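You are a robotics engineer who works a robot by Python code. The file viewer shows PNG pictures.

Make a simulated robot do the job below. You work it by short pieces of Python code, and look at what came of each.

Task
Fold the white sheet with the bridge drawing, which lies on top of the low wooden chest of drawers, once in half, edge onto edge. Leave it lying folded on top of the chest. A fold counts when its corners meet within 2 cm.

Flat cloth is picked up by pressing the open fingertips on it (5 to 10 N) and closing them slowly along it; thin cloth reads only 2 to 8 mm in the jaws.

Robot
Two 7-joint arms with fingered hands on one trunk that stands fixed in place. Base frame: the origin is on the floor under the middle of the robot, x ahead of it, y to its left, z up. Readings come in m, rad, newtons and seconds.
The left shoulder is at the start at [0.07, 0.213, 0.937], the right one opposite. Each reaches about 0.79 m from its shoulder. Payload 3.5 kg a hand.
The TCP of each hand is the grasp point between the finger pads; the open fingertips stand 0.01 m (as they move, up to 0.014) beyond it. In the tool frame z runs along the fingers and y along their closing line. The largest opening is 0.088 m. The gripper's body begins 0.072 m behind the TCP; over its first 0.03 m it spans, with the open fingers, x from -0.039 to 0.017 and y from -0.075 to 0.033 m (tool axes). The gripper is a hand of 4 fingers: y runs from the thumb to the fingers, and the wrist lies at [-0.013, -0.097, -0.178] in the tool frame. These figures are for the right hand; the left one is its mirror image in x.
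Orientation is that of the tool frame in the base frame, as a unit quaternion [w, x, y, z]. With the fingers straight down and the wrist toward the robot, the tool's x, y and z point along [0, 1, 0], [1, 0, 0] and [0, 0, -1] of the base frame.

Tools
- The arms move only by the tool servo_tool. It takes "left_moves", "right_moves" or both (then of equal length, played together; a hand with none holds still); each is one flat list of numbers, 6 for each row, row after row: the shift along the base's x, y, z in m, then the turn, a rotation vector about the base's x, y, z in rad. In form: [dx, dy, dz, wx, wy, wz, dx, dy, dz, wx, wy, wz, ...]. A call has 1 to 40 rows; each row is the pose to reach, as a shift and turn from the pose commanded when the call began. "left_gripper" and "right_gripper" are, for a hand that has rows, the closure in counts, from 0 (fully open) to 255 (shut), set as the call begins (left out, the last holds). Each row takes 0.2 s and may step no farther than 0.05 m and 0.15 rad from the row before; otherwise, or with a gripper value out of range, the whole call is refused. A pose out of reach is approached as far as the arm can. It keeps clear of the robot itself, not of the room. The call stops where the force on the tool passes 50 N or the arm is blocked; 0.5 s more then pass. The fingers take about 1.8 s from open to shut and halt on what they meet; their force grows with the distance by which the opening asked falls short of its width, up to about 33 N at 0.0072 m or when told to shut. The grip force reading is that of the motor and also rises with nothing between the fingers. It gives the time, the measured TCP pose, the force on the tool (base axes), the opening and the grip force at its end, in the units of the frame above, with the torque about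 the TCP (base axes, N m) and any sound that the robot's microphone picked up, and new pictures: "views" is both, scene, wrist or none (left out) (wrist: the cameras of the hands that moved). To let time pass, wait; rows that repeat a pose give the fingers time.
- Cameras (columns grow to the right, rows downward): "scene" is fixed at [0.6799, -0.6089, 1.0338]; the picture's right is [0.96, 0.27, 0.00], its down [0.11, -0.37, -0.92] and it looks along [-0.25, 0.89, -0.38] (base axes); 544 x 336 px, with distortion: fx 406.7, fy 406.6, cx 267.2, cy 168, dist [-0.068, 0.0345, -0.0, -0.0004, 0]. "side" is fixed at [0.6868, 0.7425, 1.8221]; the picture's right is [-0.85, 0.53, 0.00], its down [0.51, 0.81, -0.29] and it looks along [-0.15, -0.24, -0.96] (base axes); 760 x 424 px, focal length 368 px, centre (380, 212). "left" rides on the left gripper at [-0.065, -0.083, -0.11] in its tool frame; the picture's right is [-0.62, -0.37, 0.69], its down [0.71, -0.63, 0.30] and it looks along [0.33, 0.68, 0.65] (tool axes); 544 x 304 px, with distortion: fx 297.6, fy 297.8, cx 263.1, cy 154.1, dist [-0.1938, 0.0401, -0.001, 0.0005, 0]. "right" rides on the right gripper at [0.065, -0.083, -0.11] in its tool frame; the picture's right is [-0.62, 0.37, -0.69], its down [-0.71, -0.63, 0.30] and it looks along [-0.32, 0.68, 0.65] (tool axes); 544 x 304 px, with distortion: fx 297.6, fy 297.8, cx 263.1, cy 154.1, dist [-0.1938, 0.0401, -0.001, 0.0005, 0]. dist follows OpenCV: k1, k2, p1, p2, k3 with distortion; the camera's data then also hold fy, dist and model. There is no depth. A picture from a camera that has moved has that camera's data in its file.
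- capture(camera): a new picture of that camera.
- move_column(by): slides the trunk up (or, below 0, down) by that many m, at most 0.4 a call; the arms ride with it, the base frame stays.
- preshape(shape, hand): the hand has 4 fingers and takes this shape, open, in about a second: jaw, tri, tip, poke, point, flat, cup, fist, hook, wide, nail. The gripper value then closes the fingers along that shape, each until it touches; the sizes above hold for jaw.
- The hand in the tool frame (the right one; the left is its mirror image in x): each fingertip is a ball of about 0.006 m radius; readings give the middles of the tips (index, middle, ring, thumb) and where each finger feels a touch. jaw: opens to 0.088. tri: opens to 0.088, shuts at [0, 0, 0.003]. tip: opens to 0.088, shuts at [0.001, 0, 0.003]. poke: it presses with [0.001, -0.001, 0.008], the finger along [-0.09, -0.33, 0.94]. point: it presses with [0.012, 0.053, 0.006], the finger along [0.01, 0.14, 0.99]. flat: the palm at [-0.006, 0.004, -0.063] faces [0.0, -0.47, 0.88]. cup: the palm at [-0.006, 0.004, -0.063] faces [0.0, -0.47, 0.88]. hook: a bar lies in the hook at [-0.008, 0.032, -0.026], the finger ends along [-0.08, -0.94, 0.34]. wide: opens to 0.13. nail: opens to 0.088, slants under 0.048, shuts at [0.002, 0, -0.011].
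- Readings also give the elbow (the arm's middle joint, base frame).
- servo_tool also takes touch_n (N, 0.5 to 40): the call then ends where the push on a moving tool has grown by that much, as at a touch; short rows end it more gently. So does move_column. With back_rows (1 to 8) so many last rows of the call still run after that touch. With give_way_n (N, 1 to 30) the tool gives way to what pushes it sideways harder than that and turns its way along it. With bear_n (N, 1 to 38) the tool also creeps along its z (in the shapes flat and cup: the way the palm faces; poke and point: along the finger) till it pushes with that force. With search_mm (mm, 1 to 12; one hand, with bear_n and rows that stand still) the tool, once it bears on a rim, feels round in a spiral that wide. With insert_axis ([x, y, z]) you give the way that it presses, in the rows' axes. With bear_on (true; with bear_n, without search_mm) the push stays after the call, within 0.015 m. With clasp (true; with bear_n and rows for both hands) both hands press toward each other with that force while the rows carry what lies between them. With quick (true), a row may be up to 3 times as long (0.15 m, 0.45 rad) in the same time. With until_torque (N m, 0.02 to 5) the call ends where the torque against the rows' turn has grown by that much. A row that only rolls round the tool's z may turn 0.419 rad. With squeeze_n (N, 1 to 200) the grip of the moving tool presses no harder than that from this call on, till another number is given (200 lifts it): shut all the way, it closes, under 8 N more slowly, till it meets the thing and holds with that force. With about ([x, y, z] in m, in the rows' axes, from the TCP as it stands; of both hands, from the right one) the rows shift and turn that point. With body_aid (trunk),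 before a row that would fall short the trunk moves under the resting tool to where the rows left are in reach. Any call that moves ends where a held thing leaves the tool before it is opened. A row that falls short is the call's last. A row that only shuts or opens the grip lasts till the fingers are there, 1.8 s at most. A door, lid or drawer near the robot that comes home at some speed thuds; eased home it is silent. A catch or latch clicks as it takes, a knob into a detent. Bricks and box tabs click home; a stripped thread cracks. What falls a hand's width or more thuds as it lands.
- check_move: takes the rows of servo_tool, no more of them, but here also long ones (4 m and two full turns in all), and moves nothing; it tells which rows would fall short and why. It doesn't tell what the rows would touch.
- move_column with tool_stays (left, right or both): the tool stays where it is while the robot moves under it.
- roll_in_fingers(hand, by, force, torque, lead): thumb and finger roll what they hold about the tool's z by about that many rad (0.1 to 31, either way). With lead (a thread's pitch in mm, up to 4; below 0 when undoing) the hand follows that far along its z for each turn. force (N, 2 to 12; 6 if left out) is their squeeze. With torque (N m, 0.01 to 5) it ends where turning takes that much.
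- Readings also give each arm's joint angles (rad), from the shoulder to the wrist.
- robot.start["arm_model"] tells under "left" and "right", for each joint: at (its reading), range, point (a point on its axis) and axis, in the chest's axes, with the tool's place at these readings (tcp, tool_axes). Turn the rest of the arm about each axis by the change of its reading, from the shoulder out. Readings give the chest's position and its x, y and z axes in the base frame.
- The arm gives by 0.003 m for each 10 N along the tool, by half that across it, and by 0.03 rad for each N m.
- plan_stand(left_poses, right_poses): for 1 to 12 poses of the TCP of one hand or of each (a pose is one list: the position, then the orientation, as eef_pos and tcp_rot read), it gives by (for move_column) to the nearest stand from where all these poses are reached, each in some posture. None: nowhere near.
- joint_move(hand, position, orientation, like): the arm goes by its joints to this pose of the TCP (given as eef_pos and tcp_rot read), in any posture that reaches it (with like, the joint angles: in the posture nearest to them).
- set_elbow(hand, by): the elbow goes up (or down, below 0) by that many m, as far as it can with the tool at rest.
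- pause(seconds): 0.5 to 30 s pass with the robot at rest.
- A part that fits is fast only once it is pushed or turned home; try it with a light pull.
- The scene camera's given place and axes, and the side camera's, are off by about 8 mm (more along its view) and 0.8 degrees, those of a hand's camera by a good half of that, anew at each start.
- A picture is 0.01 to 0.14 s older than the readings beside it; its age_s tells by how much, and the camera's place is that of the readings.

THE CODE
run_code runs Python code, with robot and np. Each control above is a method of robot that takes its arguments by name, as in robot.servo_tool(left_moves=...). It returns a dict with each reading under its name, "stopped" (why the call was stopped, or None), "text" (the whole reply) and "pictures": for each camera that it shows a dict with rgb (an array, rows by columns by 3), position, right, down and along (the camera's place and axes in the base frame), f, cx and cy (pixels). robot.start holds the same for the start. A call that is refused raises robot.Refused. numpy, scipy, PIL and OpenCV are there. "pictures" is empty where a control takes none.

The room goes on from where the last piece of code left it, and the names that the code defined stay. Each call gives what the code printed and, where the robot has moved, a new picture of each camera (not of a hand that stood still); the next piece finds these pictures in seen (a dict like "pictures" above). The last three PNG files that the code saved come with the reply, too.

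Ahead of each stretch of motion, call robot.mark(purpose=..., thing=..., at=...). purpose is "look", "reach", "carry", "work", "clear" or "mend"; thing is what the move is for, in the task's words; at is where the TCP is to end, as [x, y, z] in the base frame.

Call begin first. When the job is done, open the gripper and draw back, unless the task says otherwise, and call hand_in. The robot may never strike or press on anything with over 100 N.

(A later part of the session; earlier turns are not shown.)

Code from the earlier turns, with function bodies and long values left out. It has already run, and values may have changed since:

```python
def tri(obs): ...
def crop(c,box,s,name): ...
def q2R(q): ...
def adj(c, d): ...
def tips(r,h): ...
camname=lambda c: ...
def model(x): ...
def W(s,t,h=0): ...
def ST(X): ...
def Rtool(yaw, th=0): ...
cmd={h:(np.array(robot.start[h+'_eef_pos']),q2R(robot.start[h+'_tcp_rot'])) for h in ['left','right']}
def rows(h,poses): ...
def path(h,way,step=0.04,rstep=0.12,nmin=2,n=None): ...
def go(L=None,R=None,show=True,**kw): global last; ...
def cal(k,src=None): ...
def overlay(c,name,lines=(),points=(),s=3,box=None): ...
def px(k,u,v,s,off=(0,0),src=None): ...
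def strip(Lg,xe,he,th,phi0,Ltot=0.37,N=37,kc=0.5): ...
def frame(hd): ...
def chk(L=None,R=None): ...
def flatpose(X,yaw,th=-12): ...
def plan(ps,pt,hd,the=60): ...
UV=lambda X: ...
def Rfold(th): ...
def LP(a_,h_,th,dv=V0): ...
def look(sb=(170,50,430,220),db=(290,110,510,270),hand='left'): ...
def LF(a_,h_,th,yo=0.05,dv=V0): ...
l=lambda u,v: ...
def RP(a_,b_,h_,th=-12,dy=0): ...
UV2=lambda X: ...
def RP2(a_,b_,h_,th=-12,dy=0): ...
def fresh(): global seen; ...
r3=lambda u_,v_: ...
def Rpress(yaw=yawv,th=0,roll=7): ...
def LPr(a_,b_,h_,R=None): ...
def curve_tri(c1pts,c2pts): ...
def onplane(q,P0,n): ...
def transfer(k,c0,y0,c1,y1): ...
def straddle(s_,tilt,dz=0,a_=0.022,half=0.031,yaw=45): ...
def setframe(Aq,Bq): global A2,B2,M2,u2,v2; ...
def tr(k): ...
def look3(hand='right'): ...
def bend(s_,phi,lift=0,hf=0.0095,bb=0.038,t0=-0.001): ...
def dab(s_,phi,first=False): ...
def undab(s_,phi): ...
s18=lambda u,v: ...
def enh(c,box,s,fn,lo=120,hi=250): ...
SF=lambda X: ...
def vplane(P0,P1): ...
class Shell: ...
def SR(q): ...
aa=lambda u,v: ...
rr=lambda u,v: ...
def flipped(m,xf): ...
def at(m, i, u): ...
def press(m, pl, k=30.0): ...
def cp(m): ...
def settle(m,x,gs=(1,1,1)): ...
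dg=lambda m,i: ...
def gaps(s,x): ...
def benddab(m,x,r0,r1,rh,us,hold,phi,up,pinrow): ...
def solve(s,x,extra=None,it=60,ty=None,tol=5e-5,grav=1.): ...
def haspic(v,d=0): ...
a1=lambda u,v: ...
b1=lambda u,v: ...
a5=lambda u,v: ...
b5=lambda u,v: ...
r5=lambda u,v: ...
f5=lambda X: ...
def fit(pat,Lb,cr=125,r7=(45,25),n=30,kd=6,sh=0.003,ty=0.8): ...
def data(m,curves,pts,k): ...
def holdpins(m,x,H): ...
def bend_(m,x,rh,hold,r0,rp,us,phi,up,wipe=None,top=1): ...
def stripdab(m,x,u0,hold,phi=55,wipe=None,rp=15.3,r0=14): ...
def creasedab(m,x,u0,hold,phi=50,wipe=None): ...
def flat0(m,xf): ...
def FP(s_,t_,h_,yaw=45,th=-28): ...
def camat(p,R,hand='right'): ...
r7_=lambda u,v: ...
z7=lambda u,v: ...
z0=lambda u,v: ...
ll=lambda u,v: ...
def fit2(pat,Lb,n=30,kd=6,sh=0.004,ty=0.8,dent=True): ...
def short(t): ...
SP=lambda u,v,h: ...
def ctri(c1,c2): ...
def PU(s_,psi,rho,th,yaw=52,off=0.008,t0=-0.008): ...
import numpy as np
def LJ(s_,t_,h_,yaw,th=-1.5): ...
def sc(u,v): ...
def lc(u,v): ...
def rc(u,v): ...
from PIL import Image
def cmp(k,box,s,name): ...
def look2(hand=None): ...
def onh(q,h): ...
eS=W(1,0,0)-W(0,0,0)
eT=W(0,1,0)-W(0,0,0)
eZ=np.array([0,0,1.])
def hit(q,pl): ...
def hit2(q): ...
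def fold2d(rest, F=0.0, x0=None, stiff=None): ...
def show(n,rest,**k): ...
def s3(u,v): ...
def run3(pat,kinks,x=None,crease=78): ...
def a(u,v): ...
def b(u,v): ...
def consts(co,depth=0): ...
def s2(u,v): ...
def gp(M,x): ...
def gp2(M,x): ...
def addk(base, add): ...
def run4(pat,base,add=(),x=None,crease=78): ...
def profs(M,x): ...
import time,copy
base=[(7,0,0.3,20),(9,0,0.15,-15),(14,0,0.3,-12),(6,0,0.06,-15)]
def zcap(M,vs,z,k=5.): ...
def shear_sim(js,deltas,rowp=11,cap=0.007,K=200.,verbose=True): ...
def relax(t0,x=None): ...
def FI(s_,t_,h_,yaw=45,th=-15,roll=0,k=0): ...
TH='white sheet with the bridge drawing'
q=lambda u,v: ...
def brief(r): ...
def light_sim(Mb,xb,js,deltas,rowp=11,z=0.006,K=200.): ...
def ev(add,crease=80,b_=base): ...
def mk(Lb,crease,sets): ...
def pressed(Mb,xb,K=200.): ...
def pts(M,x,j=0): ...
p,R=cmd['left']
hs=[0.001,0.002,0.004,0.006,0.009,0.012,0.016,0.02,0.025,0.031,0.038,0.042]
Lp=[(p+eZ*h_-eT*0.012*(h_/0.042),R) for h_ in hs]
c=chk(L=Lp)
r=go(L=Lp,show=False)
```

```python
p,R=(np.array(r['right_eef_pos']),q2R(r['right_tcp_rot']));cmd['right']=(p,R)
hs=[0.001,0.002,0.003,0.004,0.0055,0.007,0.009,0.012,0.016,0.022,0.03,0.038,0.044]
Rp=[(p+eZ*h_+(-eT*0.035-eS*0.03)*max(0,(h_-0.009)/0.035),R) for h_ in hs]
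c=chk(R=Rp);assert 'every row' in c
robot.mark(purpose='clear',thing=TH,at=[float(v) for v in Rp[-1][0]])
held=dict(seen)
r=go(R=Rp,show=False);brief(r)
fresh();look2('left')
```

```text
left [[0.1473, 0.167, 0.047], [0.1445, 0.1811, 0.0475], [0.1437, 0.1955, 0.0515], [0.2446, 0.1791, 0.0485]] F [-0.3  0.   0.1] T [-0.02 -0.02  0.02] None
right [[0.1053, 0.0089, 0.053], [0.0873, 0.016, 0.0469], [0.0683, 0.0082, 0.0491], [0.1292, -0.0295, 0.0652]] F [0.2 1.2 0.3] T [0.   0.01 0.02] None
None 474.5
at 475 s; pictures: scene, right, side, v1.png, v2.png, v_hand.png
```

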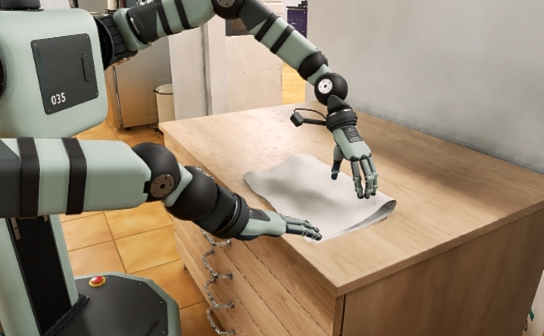

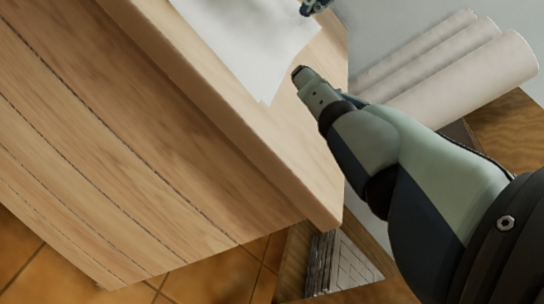

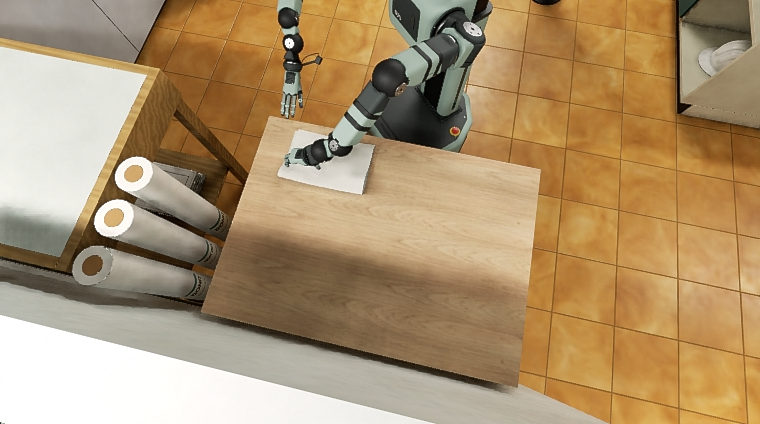

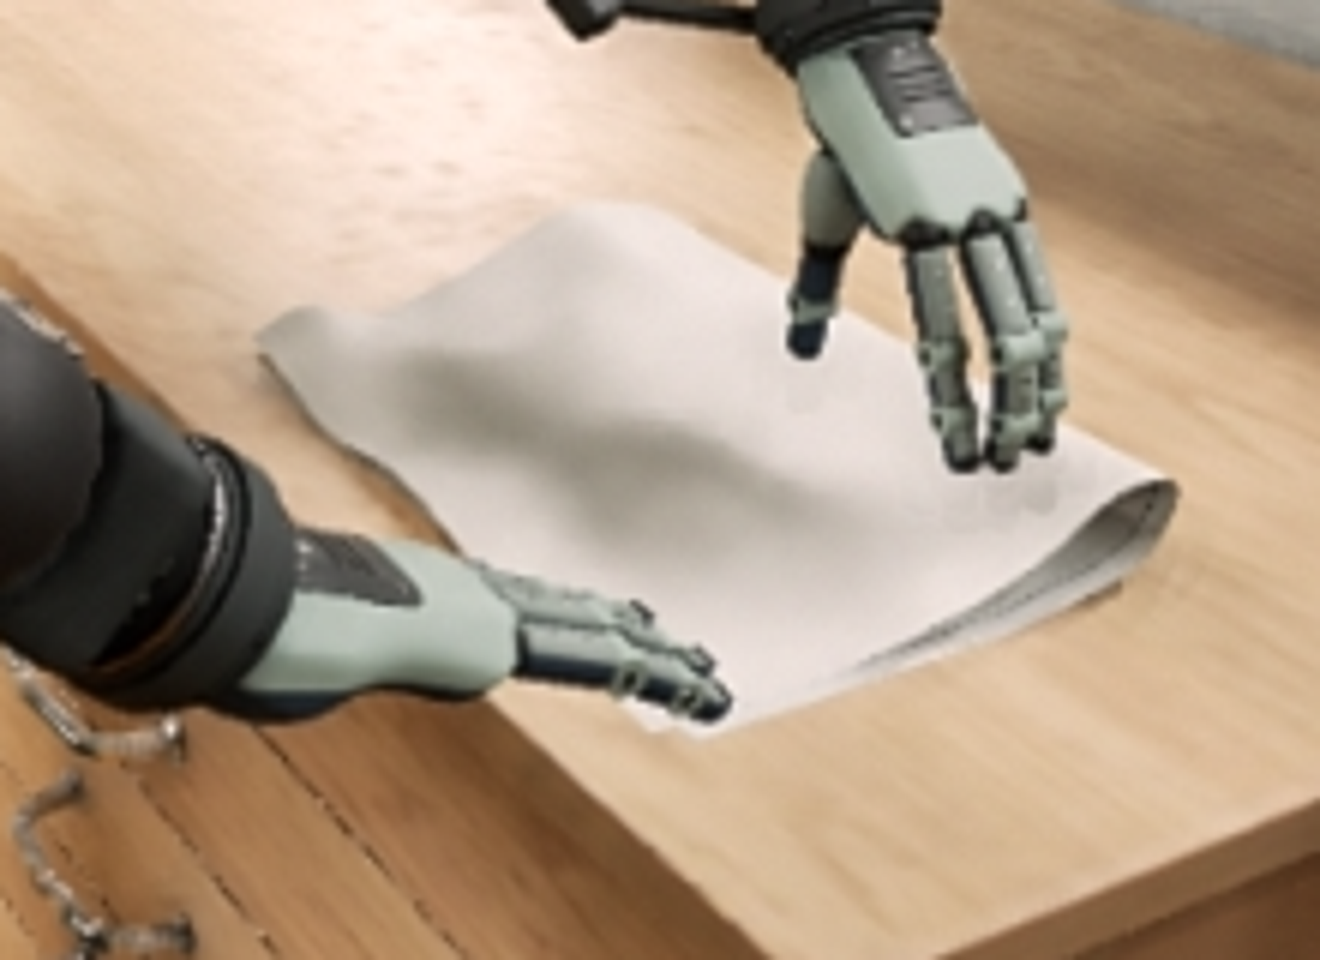

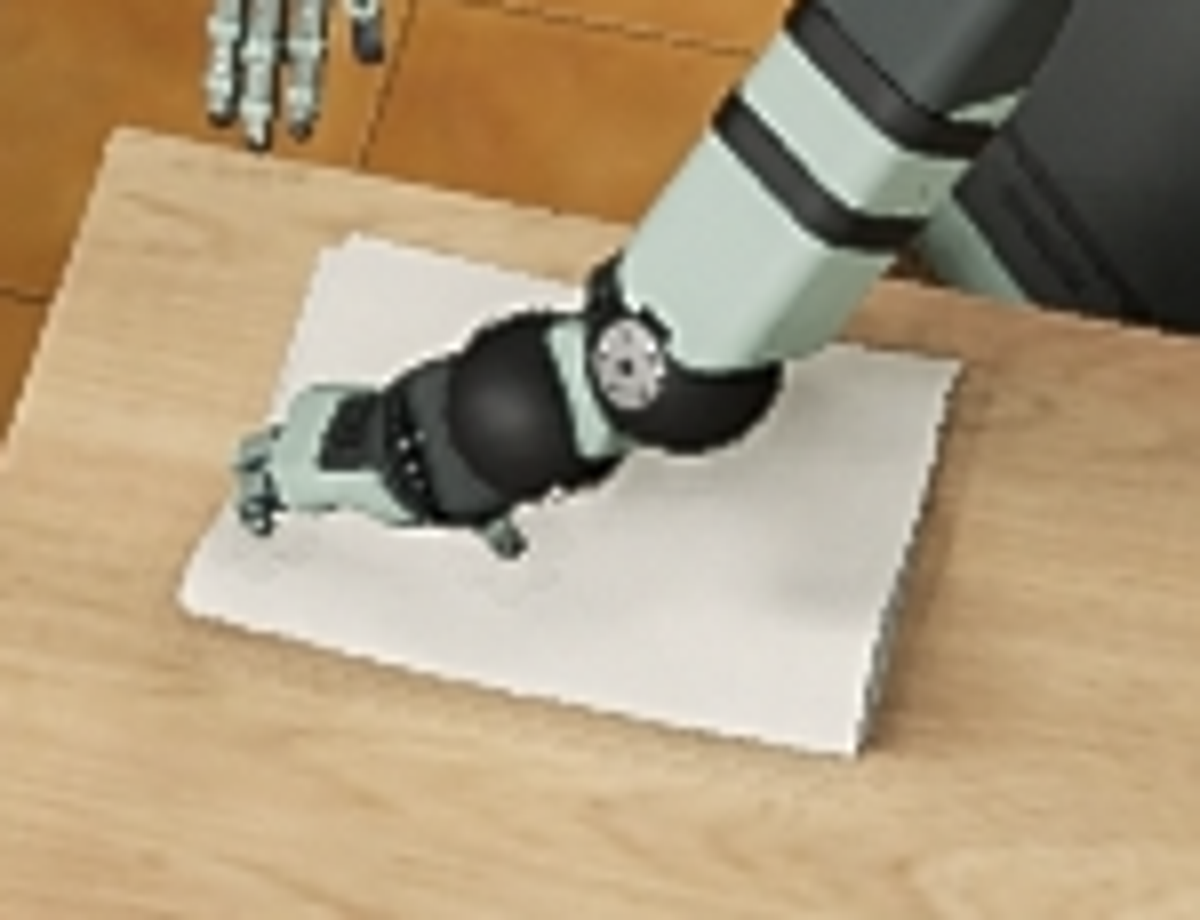

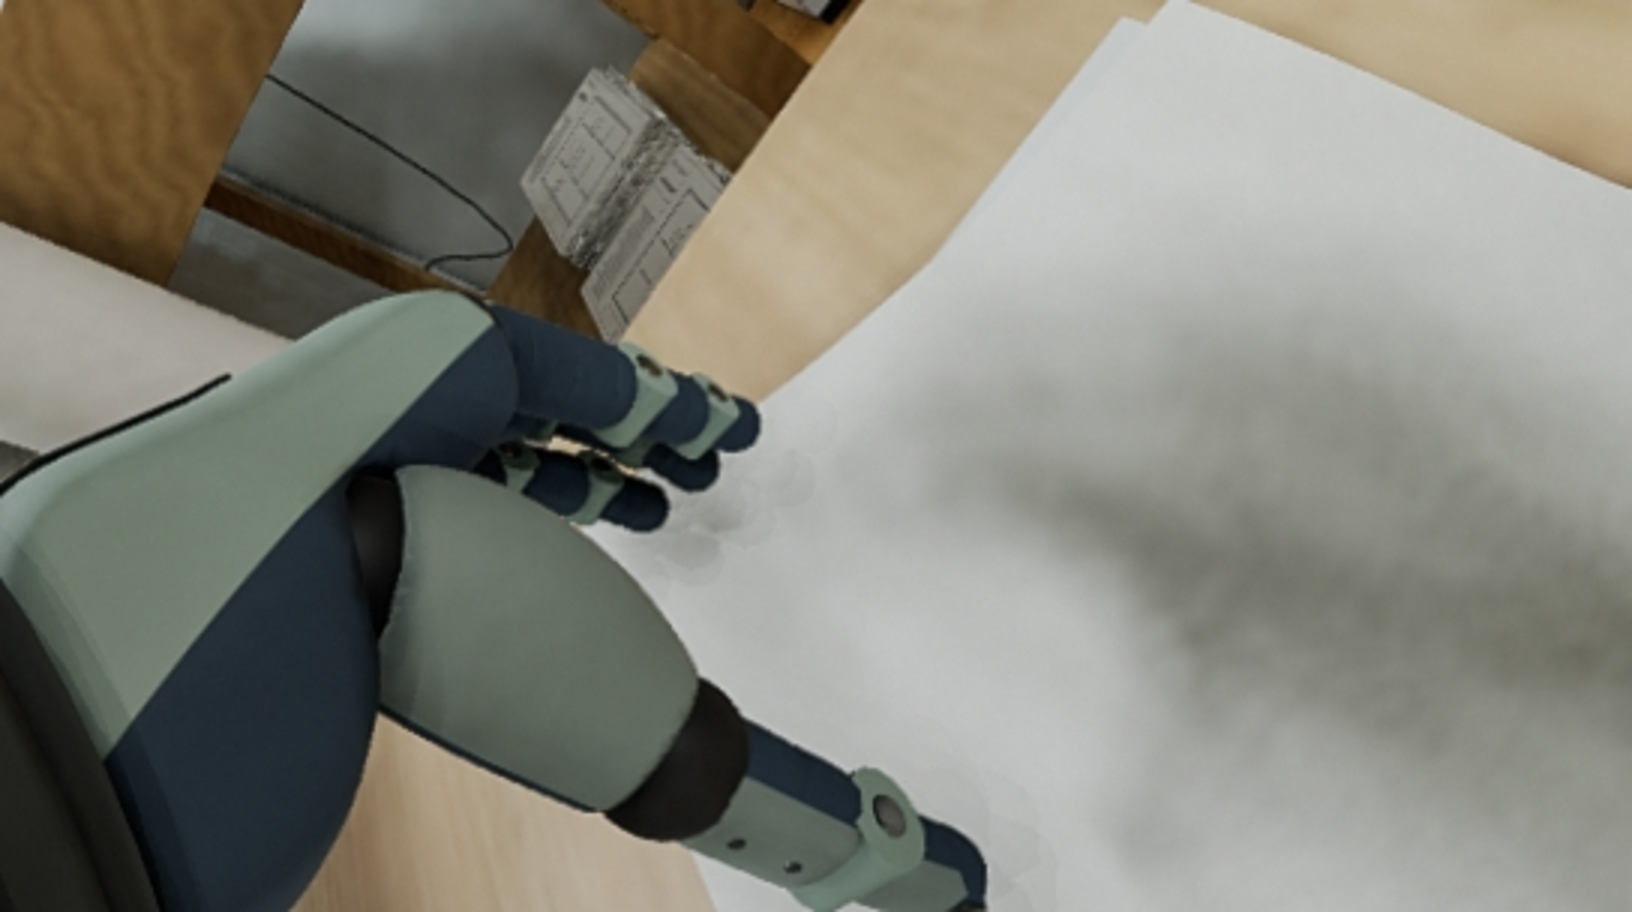

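```python
crop(seen['right'],(220,60,310,125),14,'v_hand.png')
crop(seen['scene'],(232,162,272,200),28,'v1.png')
crop(seen['side'],(358,136,384,162),40,'v2.png')
for nm,o in dict(B_left=l(1122,17),C_left=l(1180,-3),B_side=b(322,250),C_side=b(352,232),B_scene=a(700,742),C_scene=a(650,731)).items(): print(nm,np.round(onh(o,0.001),4))
X,e=tri([a(254,338),b(966,362)]);print('D',np.round(ST(X),4),e)
```

```text
B_left [0.1125 0.0406 0.001 ]
C_left [0.1245 0.0308 0.001 ]
B_side [0.1114 0.0425 0.001 ]
C_side [0.1223 0.0307 0.001 ]
B_scene [0.1097 0.0403 0.001 ]
C_scene [0.1219 0.0307 0.001 ]
D [0.413  0.0412 0.0142] [np.float64(0.0001), np.float64(0.0001)]
at 475 s; pictures: v_hand.png, v1.png, v2.png
```

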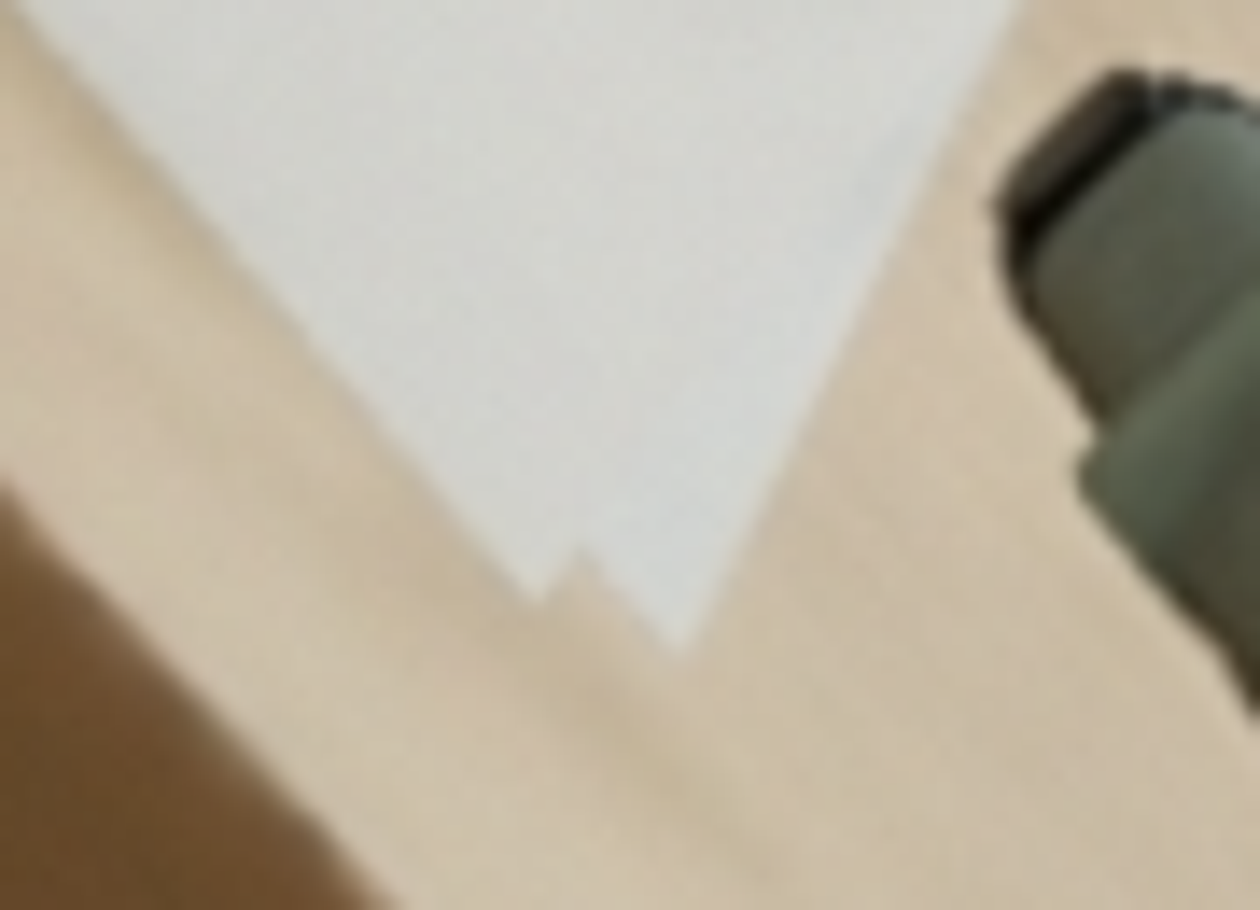

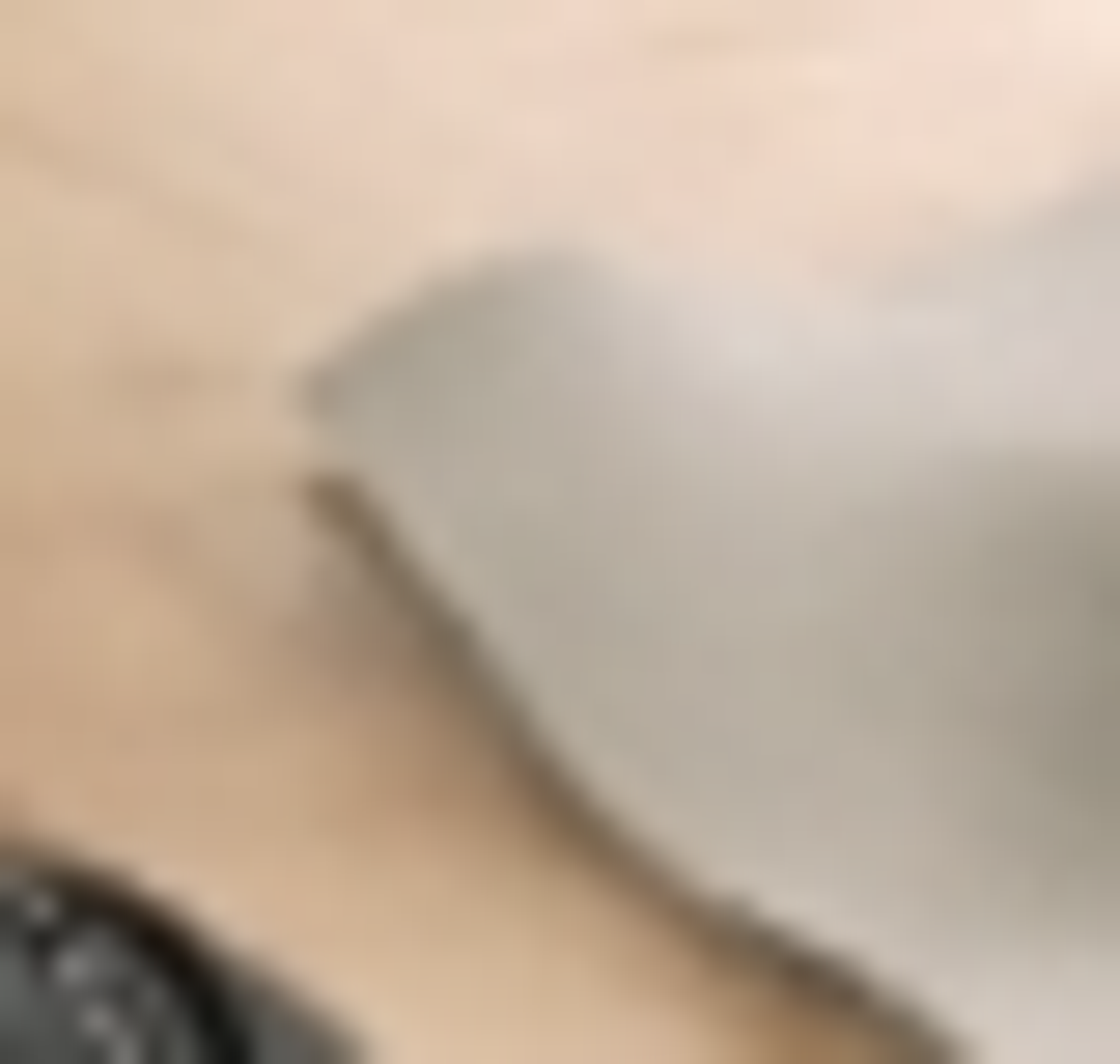

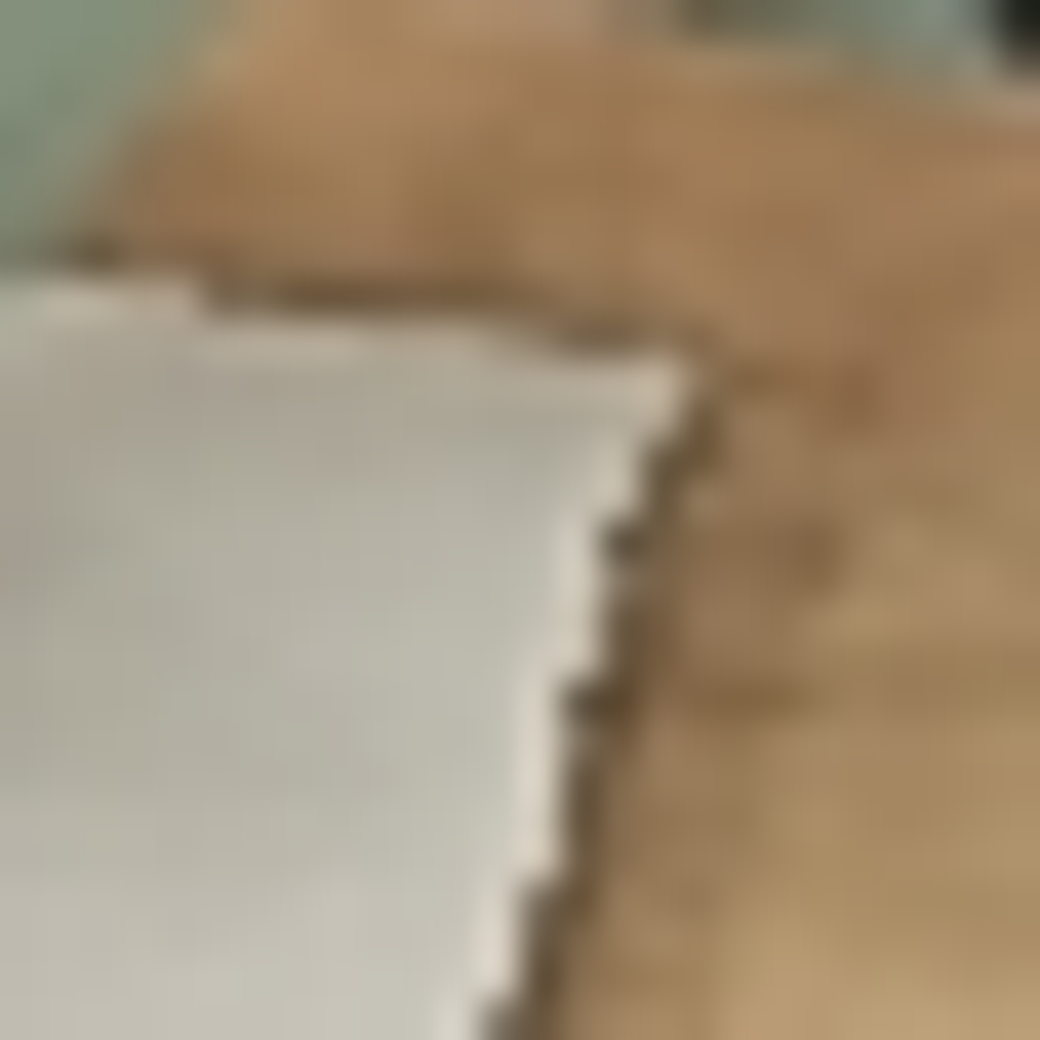

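```python
Lw=[LJ(0.23,0.165,0.09,-48),LJ(0.40,0.13,0.13,-46),LJ(0.55,0.09,0.125,-45)]
Rw=[FP(0.025,-0.075,0.095,46,-13)]
Lp=path('left',Lw,n=13);Rp=path('right',Rw,n=13)
c=chk(L=Lp,R=Rp);print(c);assert 'every row' in c
robot.mark(purpose='clear',thing=TH,at=[float(v) for v in Lp[-1][0]])
free1=dict(seen)
r=go(L=Lp,R=Rp,show=False);brief(r)
r=robot.pause(seconds=5)
fresh();look2('left')
```

```text
every row is in reach
left [[0.5002, 0.0855, 0.1205], [0.4985, 0.0997, 0.121], [0.4989, 0.1142, 0.1249], [0.5982, 0.09, 0.1214]] F [-1.  -0.1  0.3] T [-0.   -0.01 -0.05] None
right [[0.0444, -0.0832, 0.0944], [0.0259, -0.076, 0.0906], [0.0072, -0.0828, 0.0925], [0.0678, -0.1226, 0.1042]] F [-0.2 -0.6  0.8] T [ 0.04 -0.01  0.  ] None
None 480.0
at 485 s; pictures: scene, right, left, side, v1.png, v2.png, v_hand.png
```

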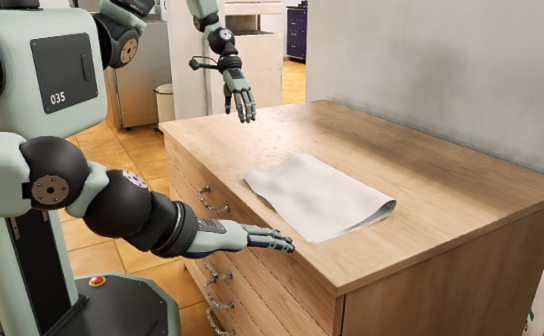

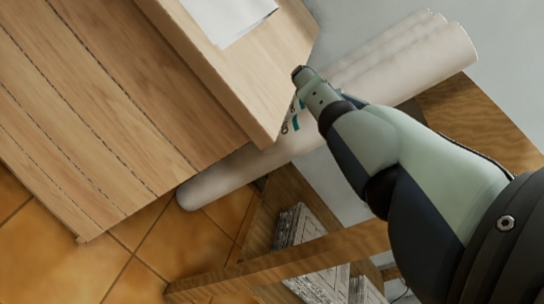

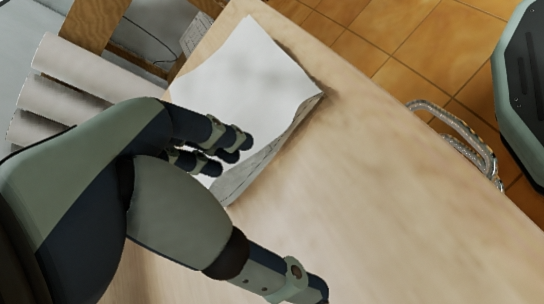

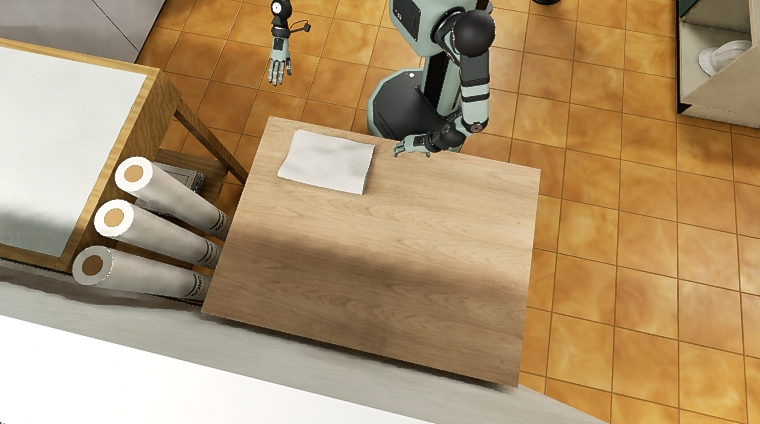

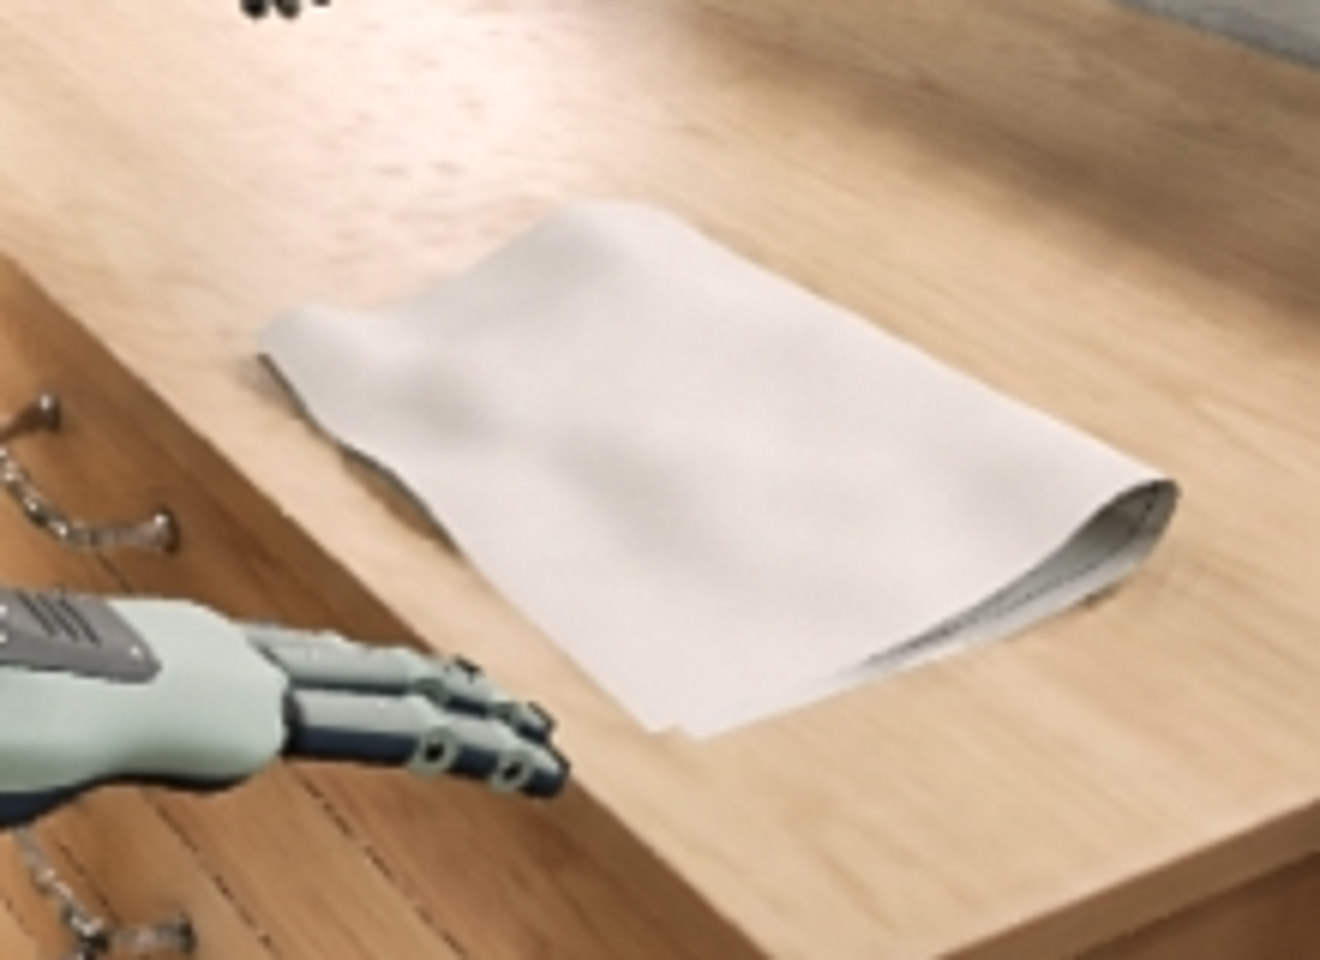

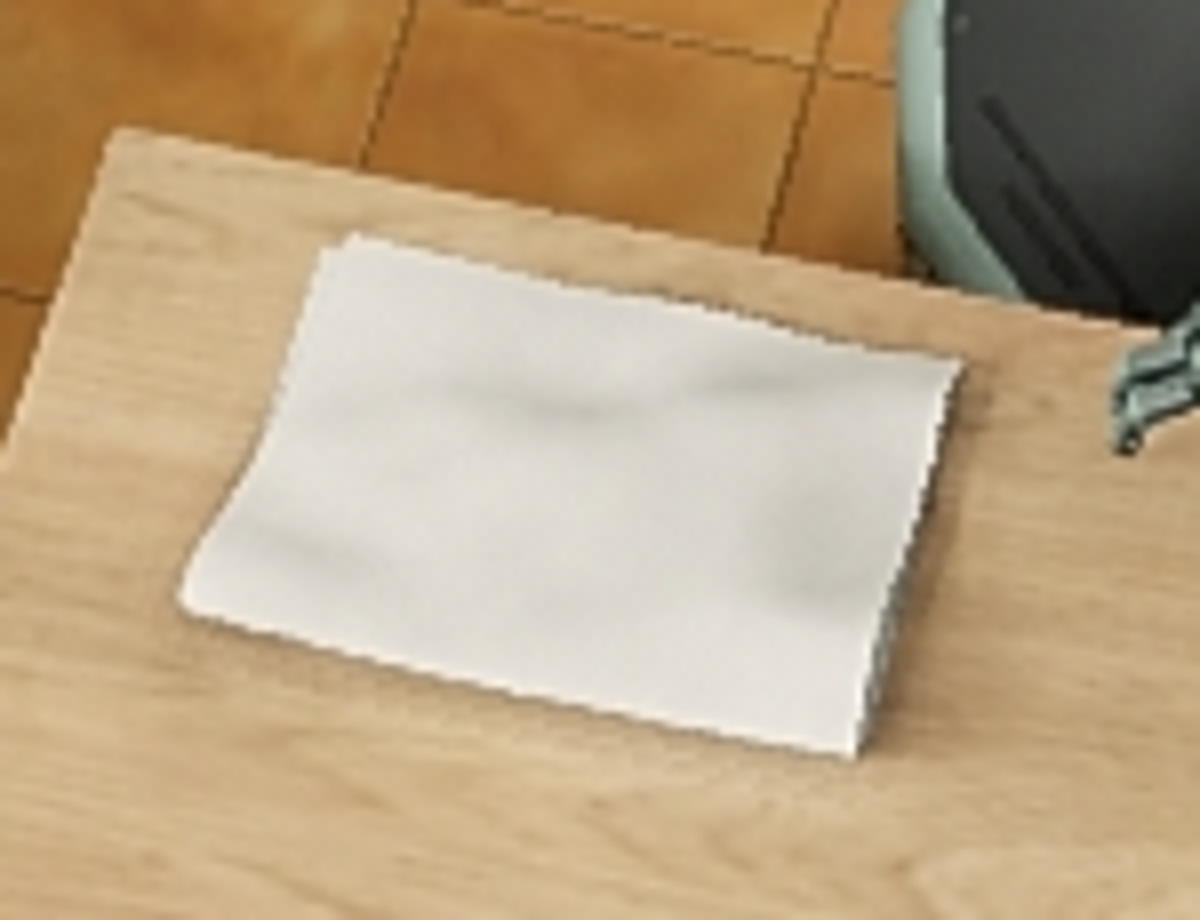

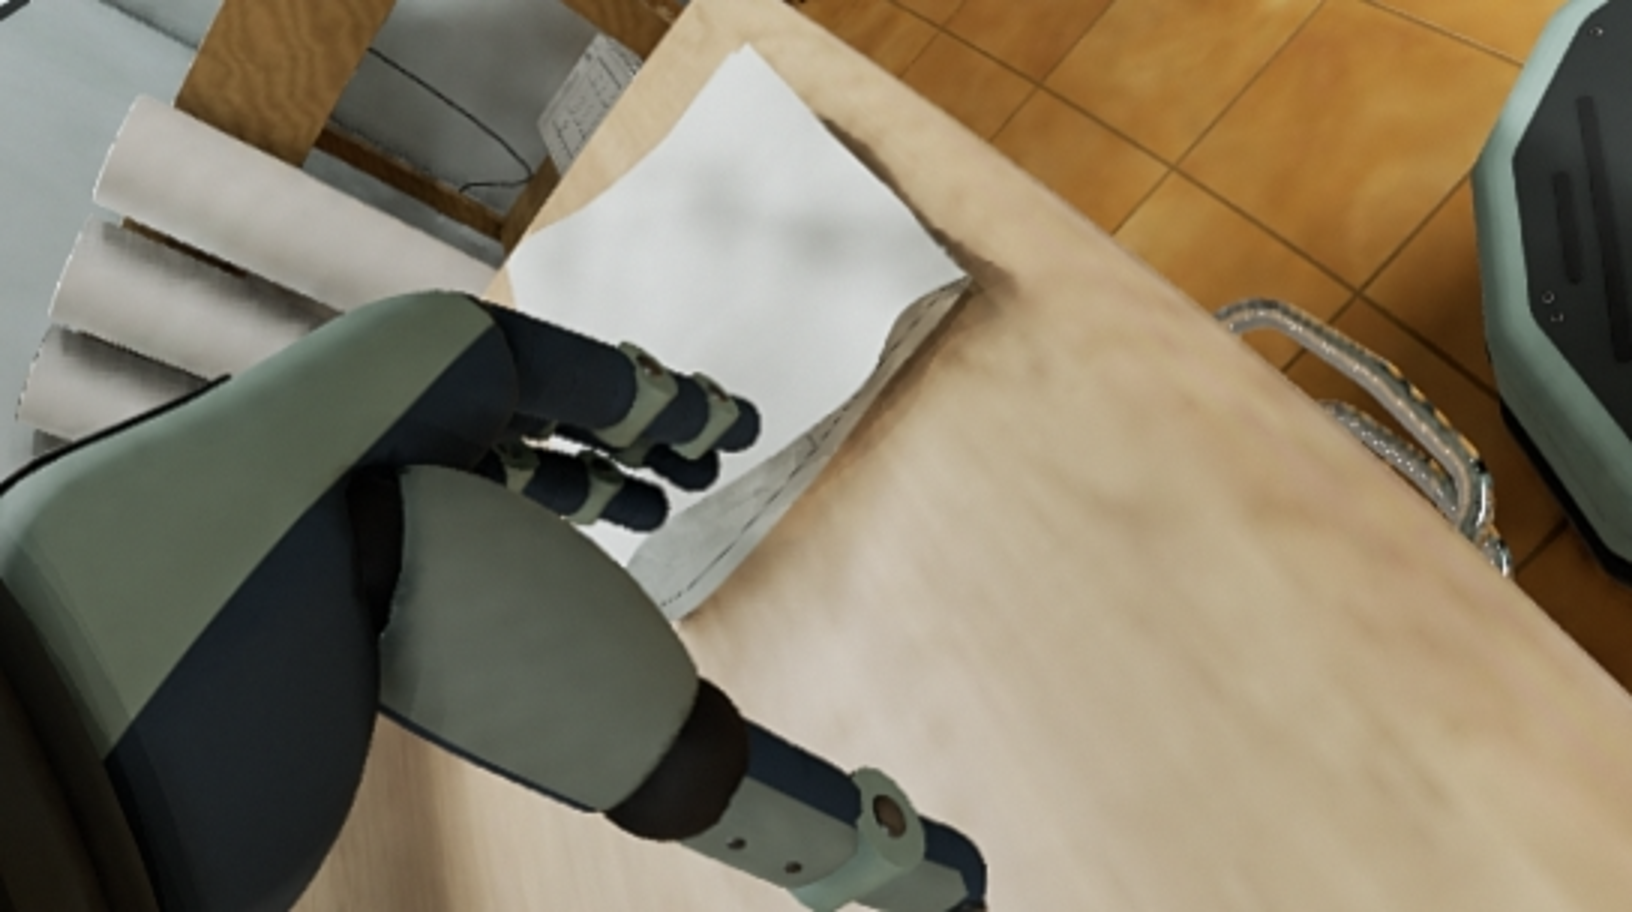

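```python
def avg(k,n=6):
    c=dict(seen[k]);c['rgb']=np.mean([robot.capture(camera=k)['pictures'][k]['rgb'].astype(float) for _ in range(n)],0).round().astype(np.uint8);return c
aL,aR,aS=avg('left'),avg('right'),avg('scene')
crop(aL,(290,70,345,125),20,'v_hand.png')
crop(aR,(195,20,250,60),24,'v2.png')
crop(aS,(232,162,272,200),28,'v1.png')
```

```text
at 488 s; pictures: v_hand.png, v2.png, v1.png
```

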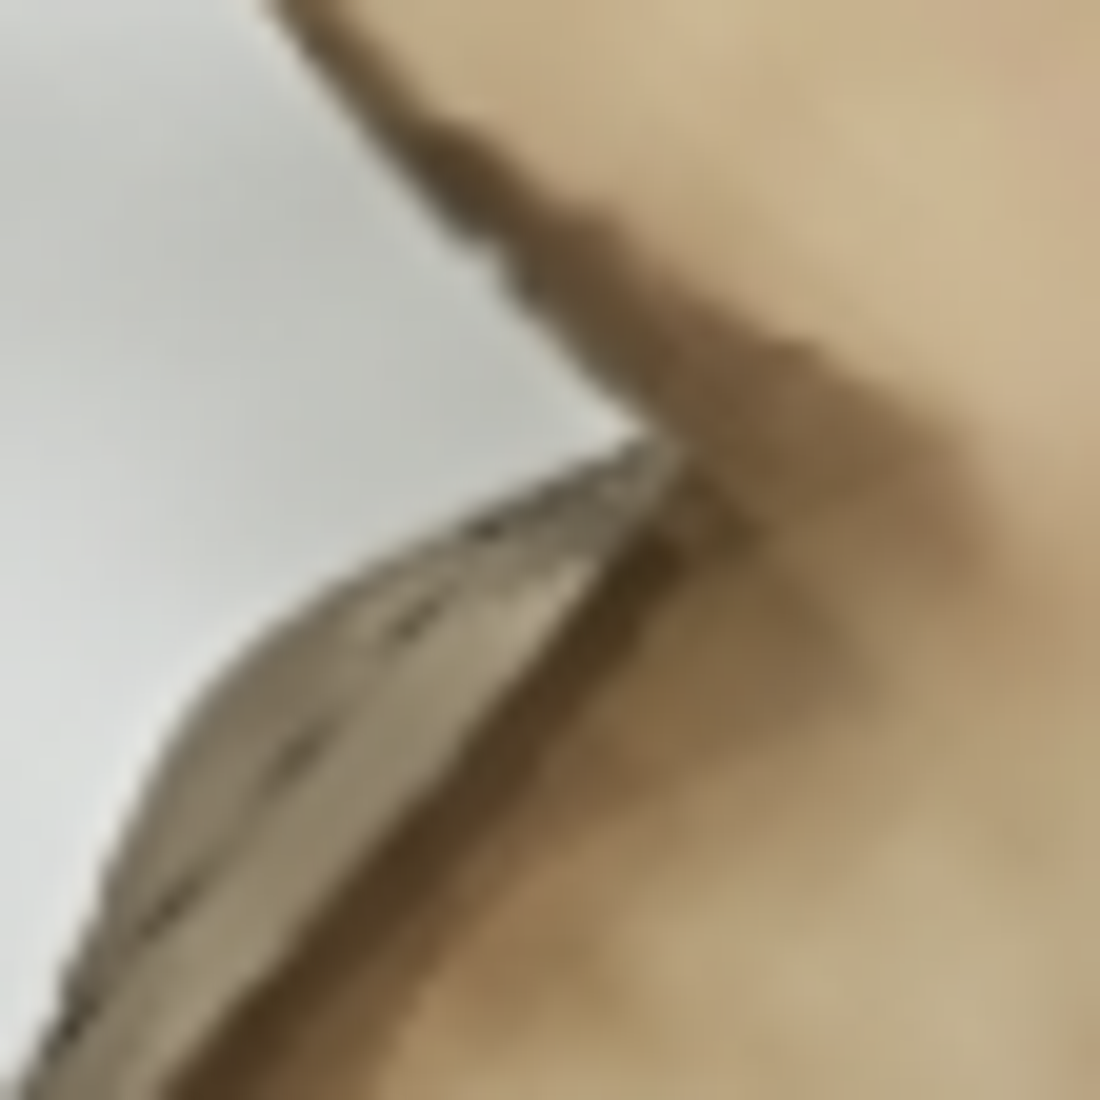

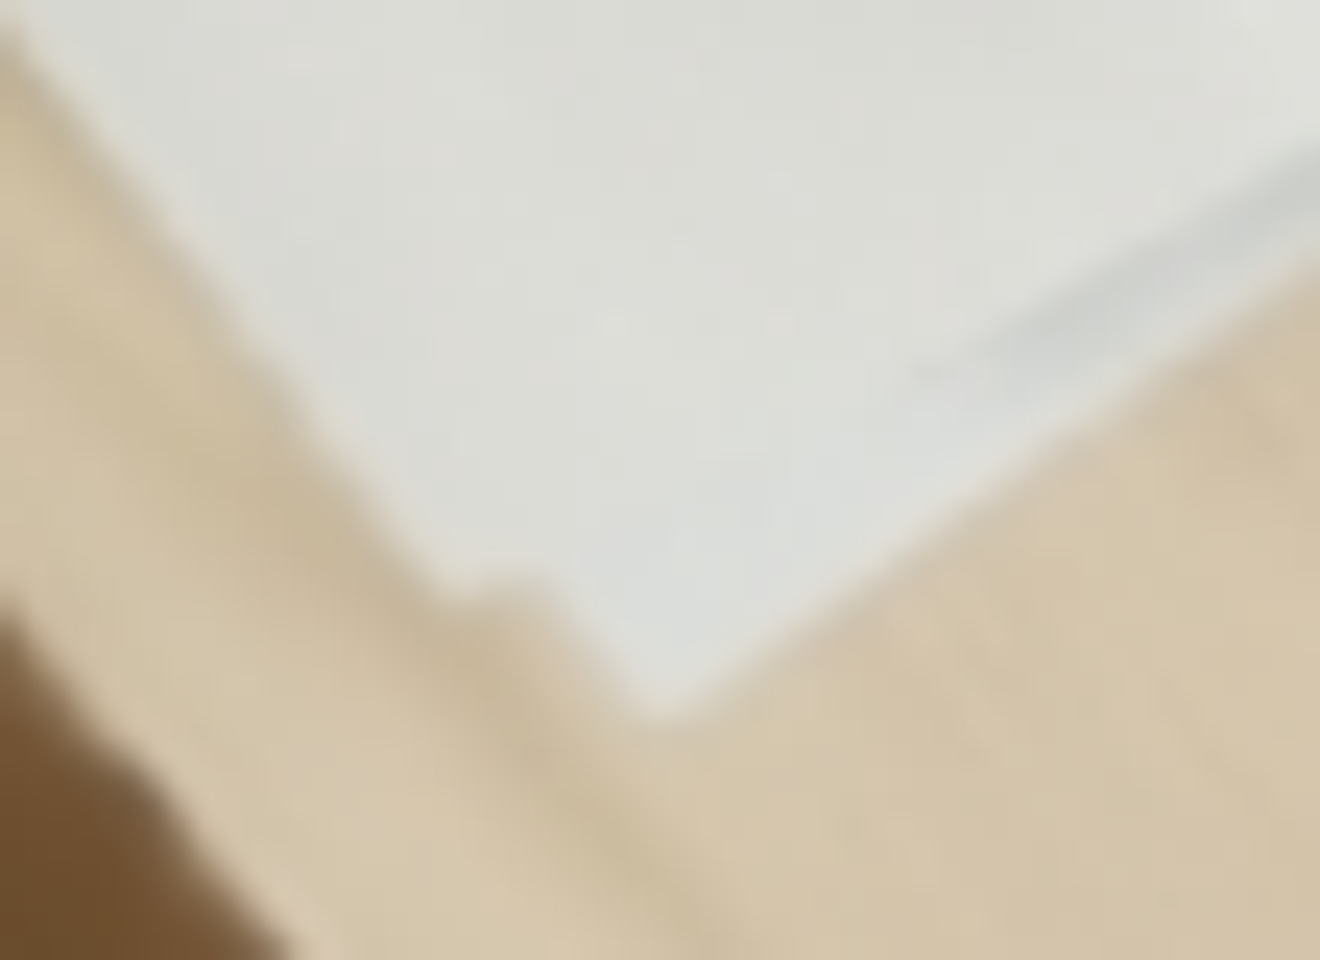

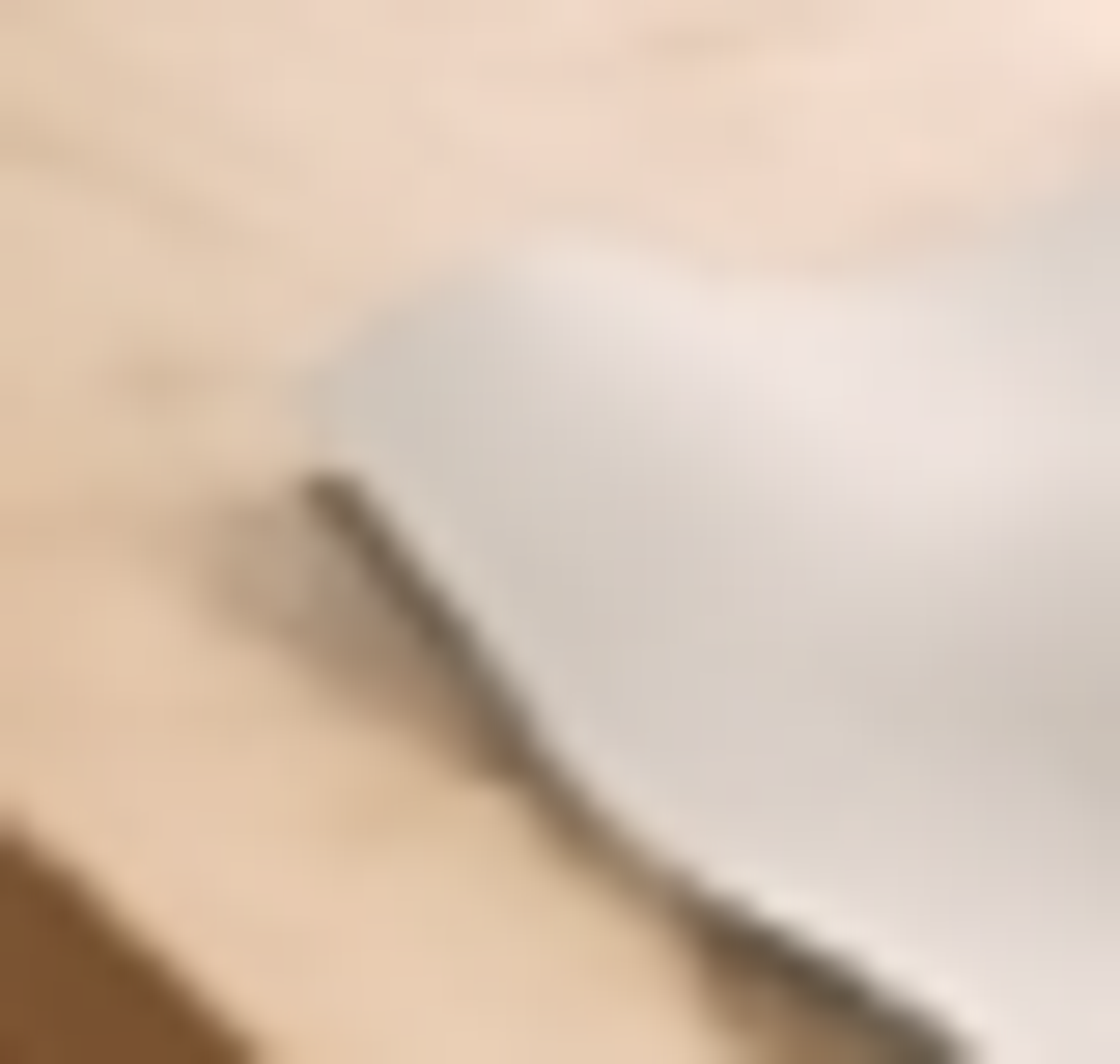

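```python
ql=lambda u,v:px('left',u,v,20,(290,70));qr=lambda u,v:px('right',u,v,24,(195,20));qs=lambda u,v:px('scene',u,v,28,(232,162))
D,eD=tri([ql(665,430),qs(285,395),b(966,362)]);A,eA=tri([ql(697,445),qs(300,478)])
B,eB=tri([qr(660,740),a(700,742),b(322,250)]);C,eC=tri([qr(445,612),a(650,731),b(352,232)])
for n_,X,e in (('A',A,eA),('D',D,eD),('B',B,eB),('C',C,eC)):print(n_,np.round(ST(X),4),np.round(e,4))
print('D-A %.1f  C-B %.1f  AB %.1f'%(np.linalg.norm(D-A)*1e3,np.linalg.norm(C-B)*1e3,np.linalg.norm(A-B)*1e3))
print('on plane',np.linalg.norm(onh(qr(660,740),0.001)-onh(qr(445,612),0.001)),np.linalg.norm(onh(a(700,742),0.001)-onh(a(650,731),0.001)))
print('A if flat',onh(ql(697,445),0.001),np.linalg.norm(onh(ql(697,445),0.001)-ST(D)))
r=robot.pause(seconds=30);fresh()
bL,bR,bS=avg('left'),avg('right'),avg('scene')
def sbs(c1,c2,box,s,name):
    ims=[Image.fromarray(c['rgb']).crop(box) for c in (c1,c2)];ims=[i.resize((i.width*s,i.height*s),Image.BICUBIC) for i in ims]
    o=Image.new('RGB',(ims[0].width*2,ims[0].height));o.paste(ims[0],(0,0));o.paste(ims[1],(ims[0].width,0));o.save(name)
sbs(aL,bL,(290,70,345,125),14,'v_hand.png');sbs(aR,bR,(200,25,245,60),16,'v2.png');sbs(aS,bS,(230,145,405,255),5,'v1.png')
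```

```text
A [0.407  0.0381 0.01  ] [0.0008 0.0008]
D [0.4121 0.0397 0.0154] [0.0024 0.0005 0.0021]
B [ 0.1126  0.0421 -0.0005] [0.002  0.0007 0.0016]
C [0.1233 0.0309 0.0006] [0.0015 0.0007 0.0011]
D-A 7.6  C-B 15.5  AB 294.6
on plane 0.013640561680358024 0.01555915872804005
A if flat [0.39805195 0.03797607 0.001     ] 0.02013427959468234
at 522 s; pictures: scene, side, v_hand.png, v2.png, v1.png
```

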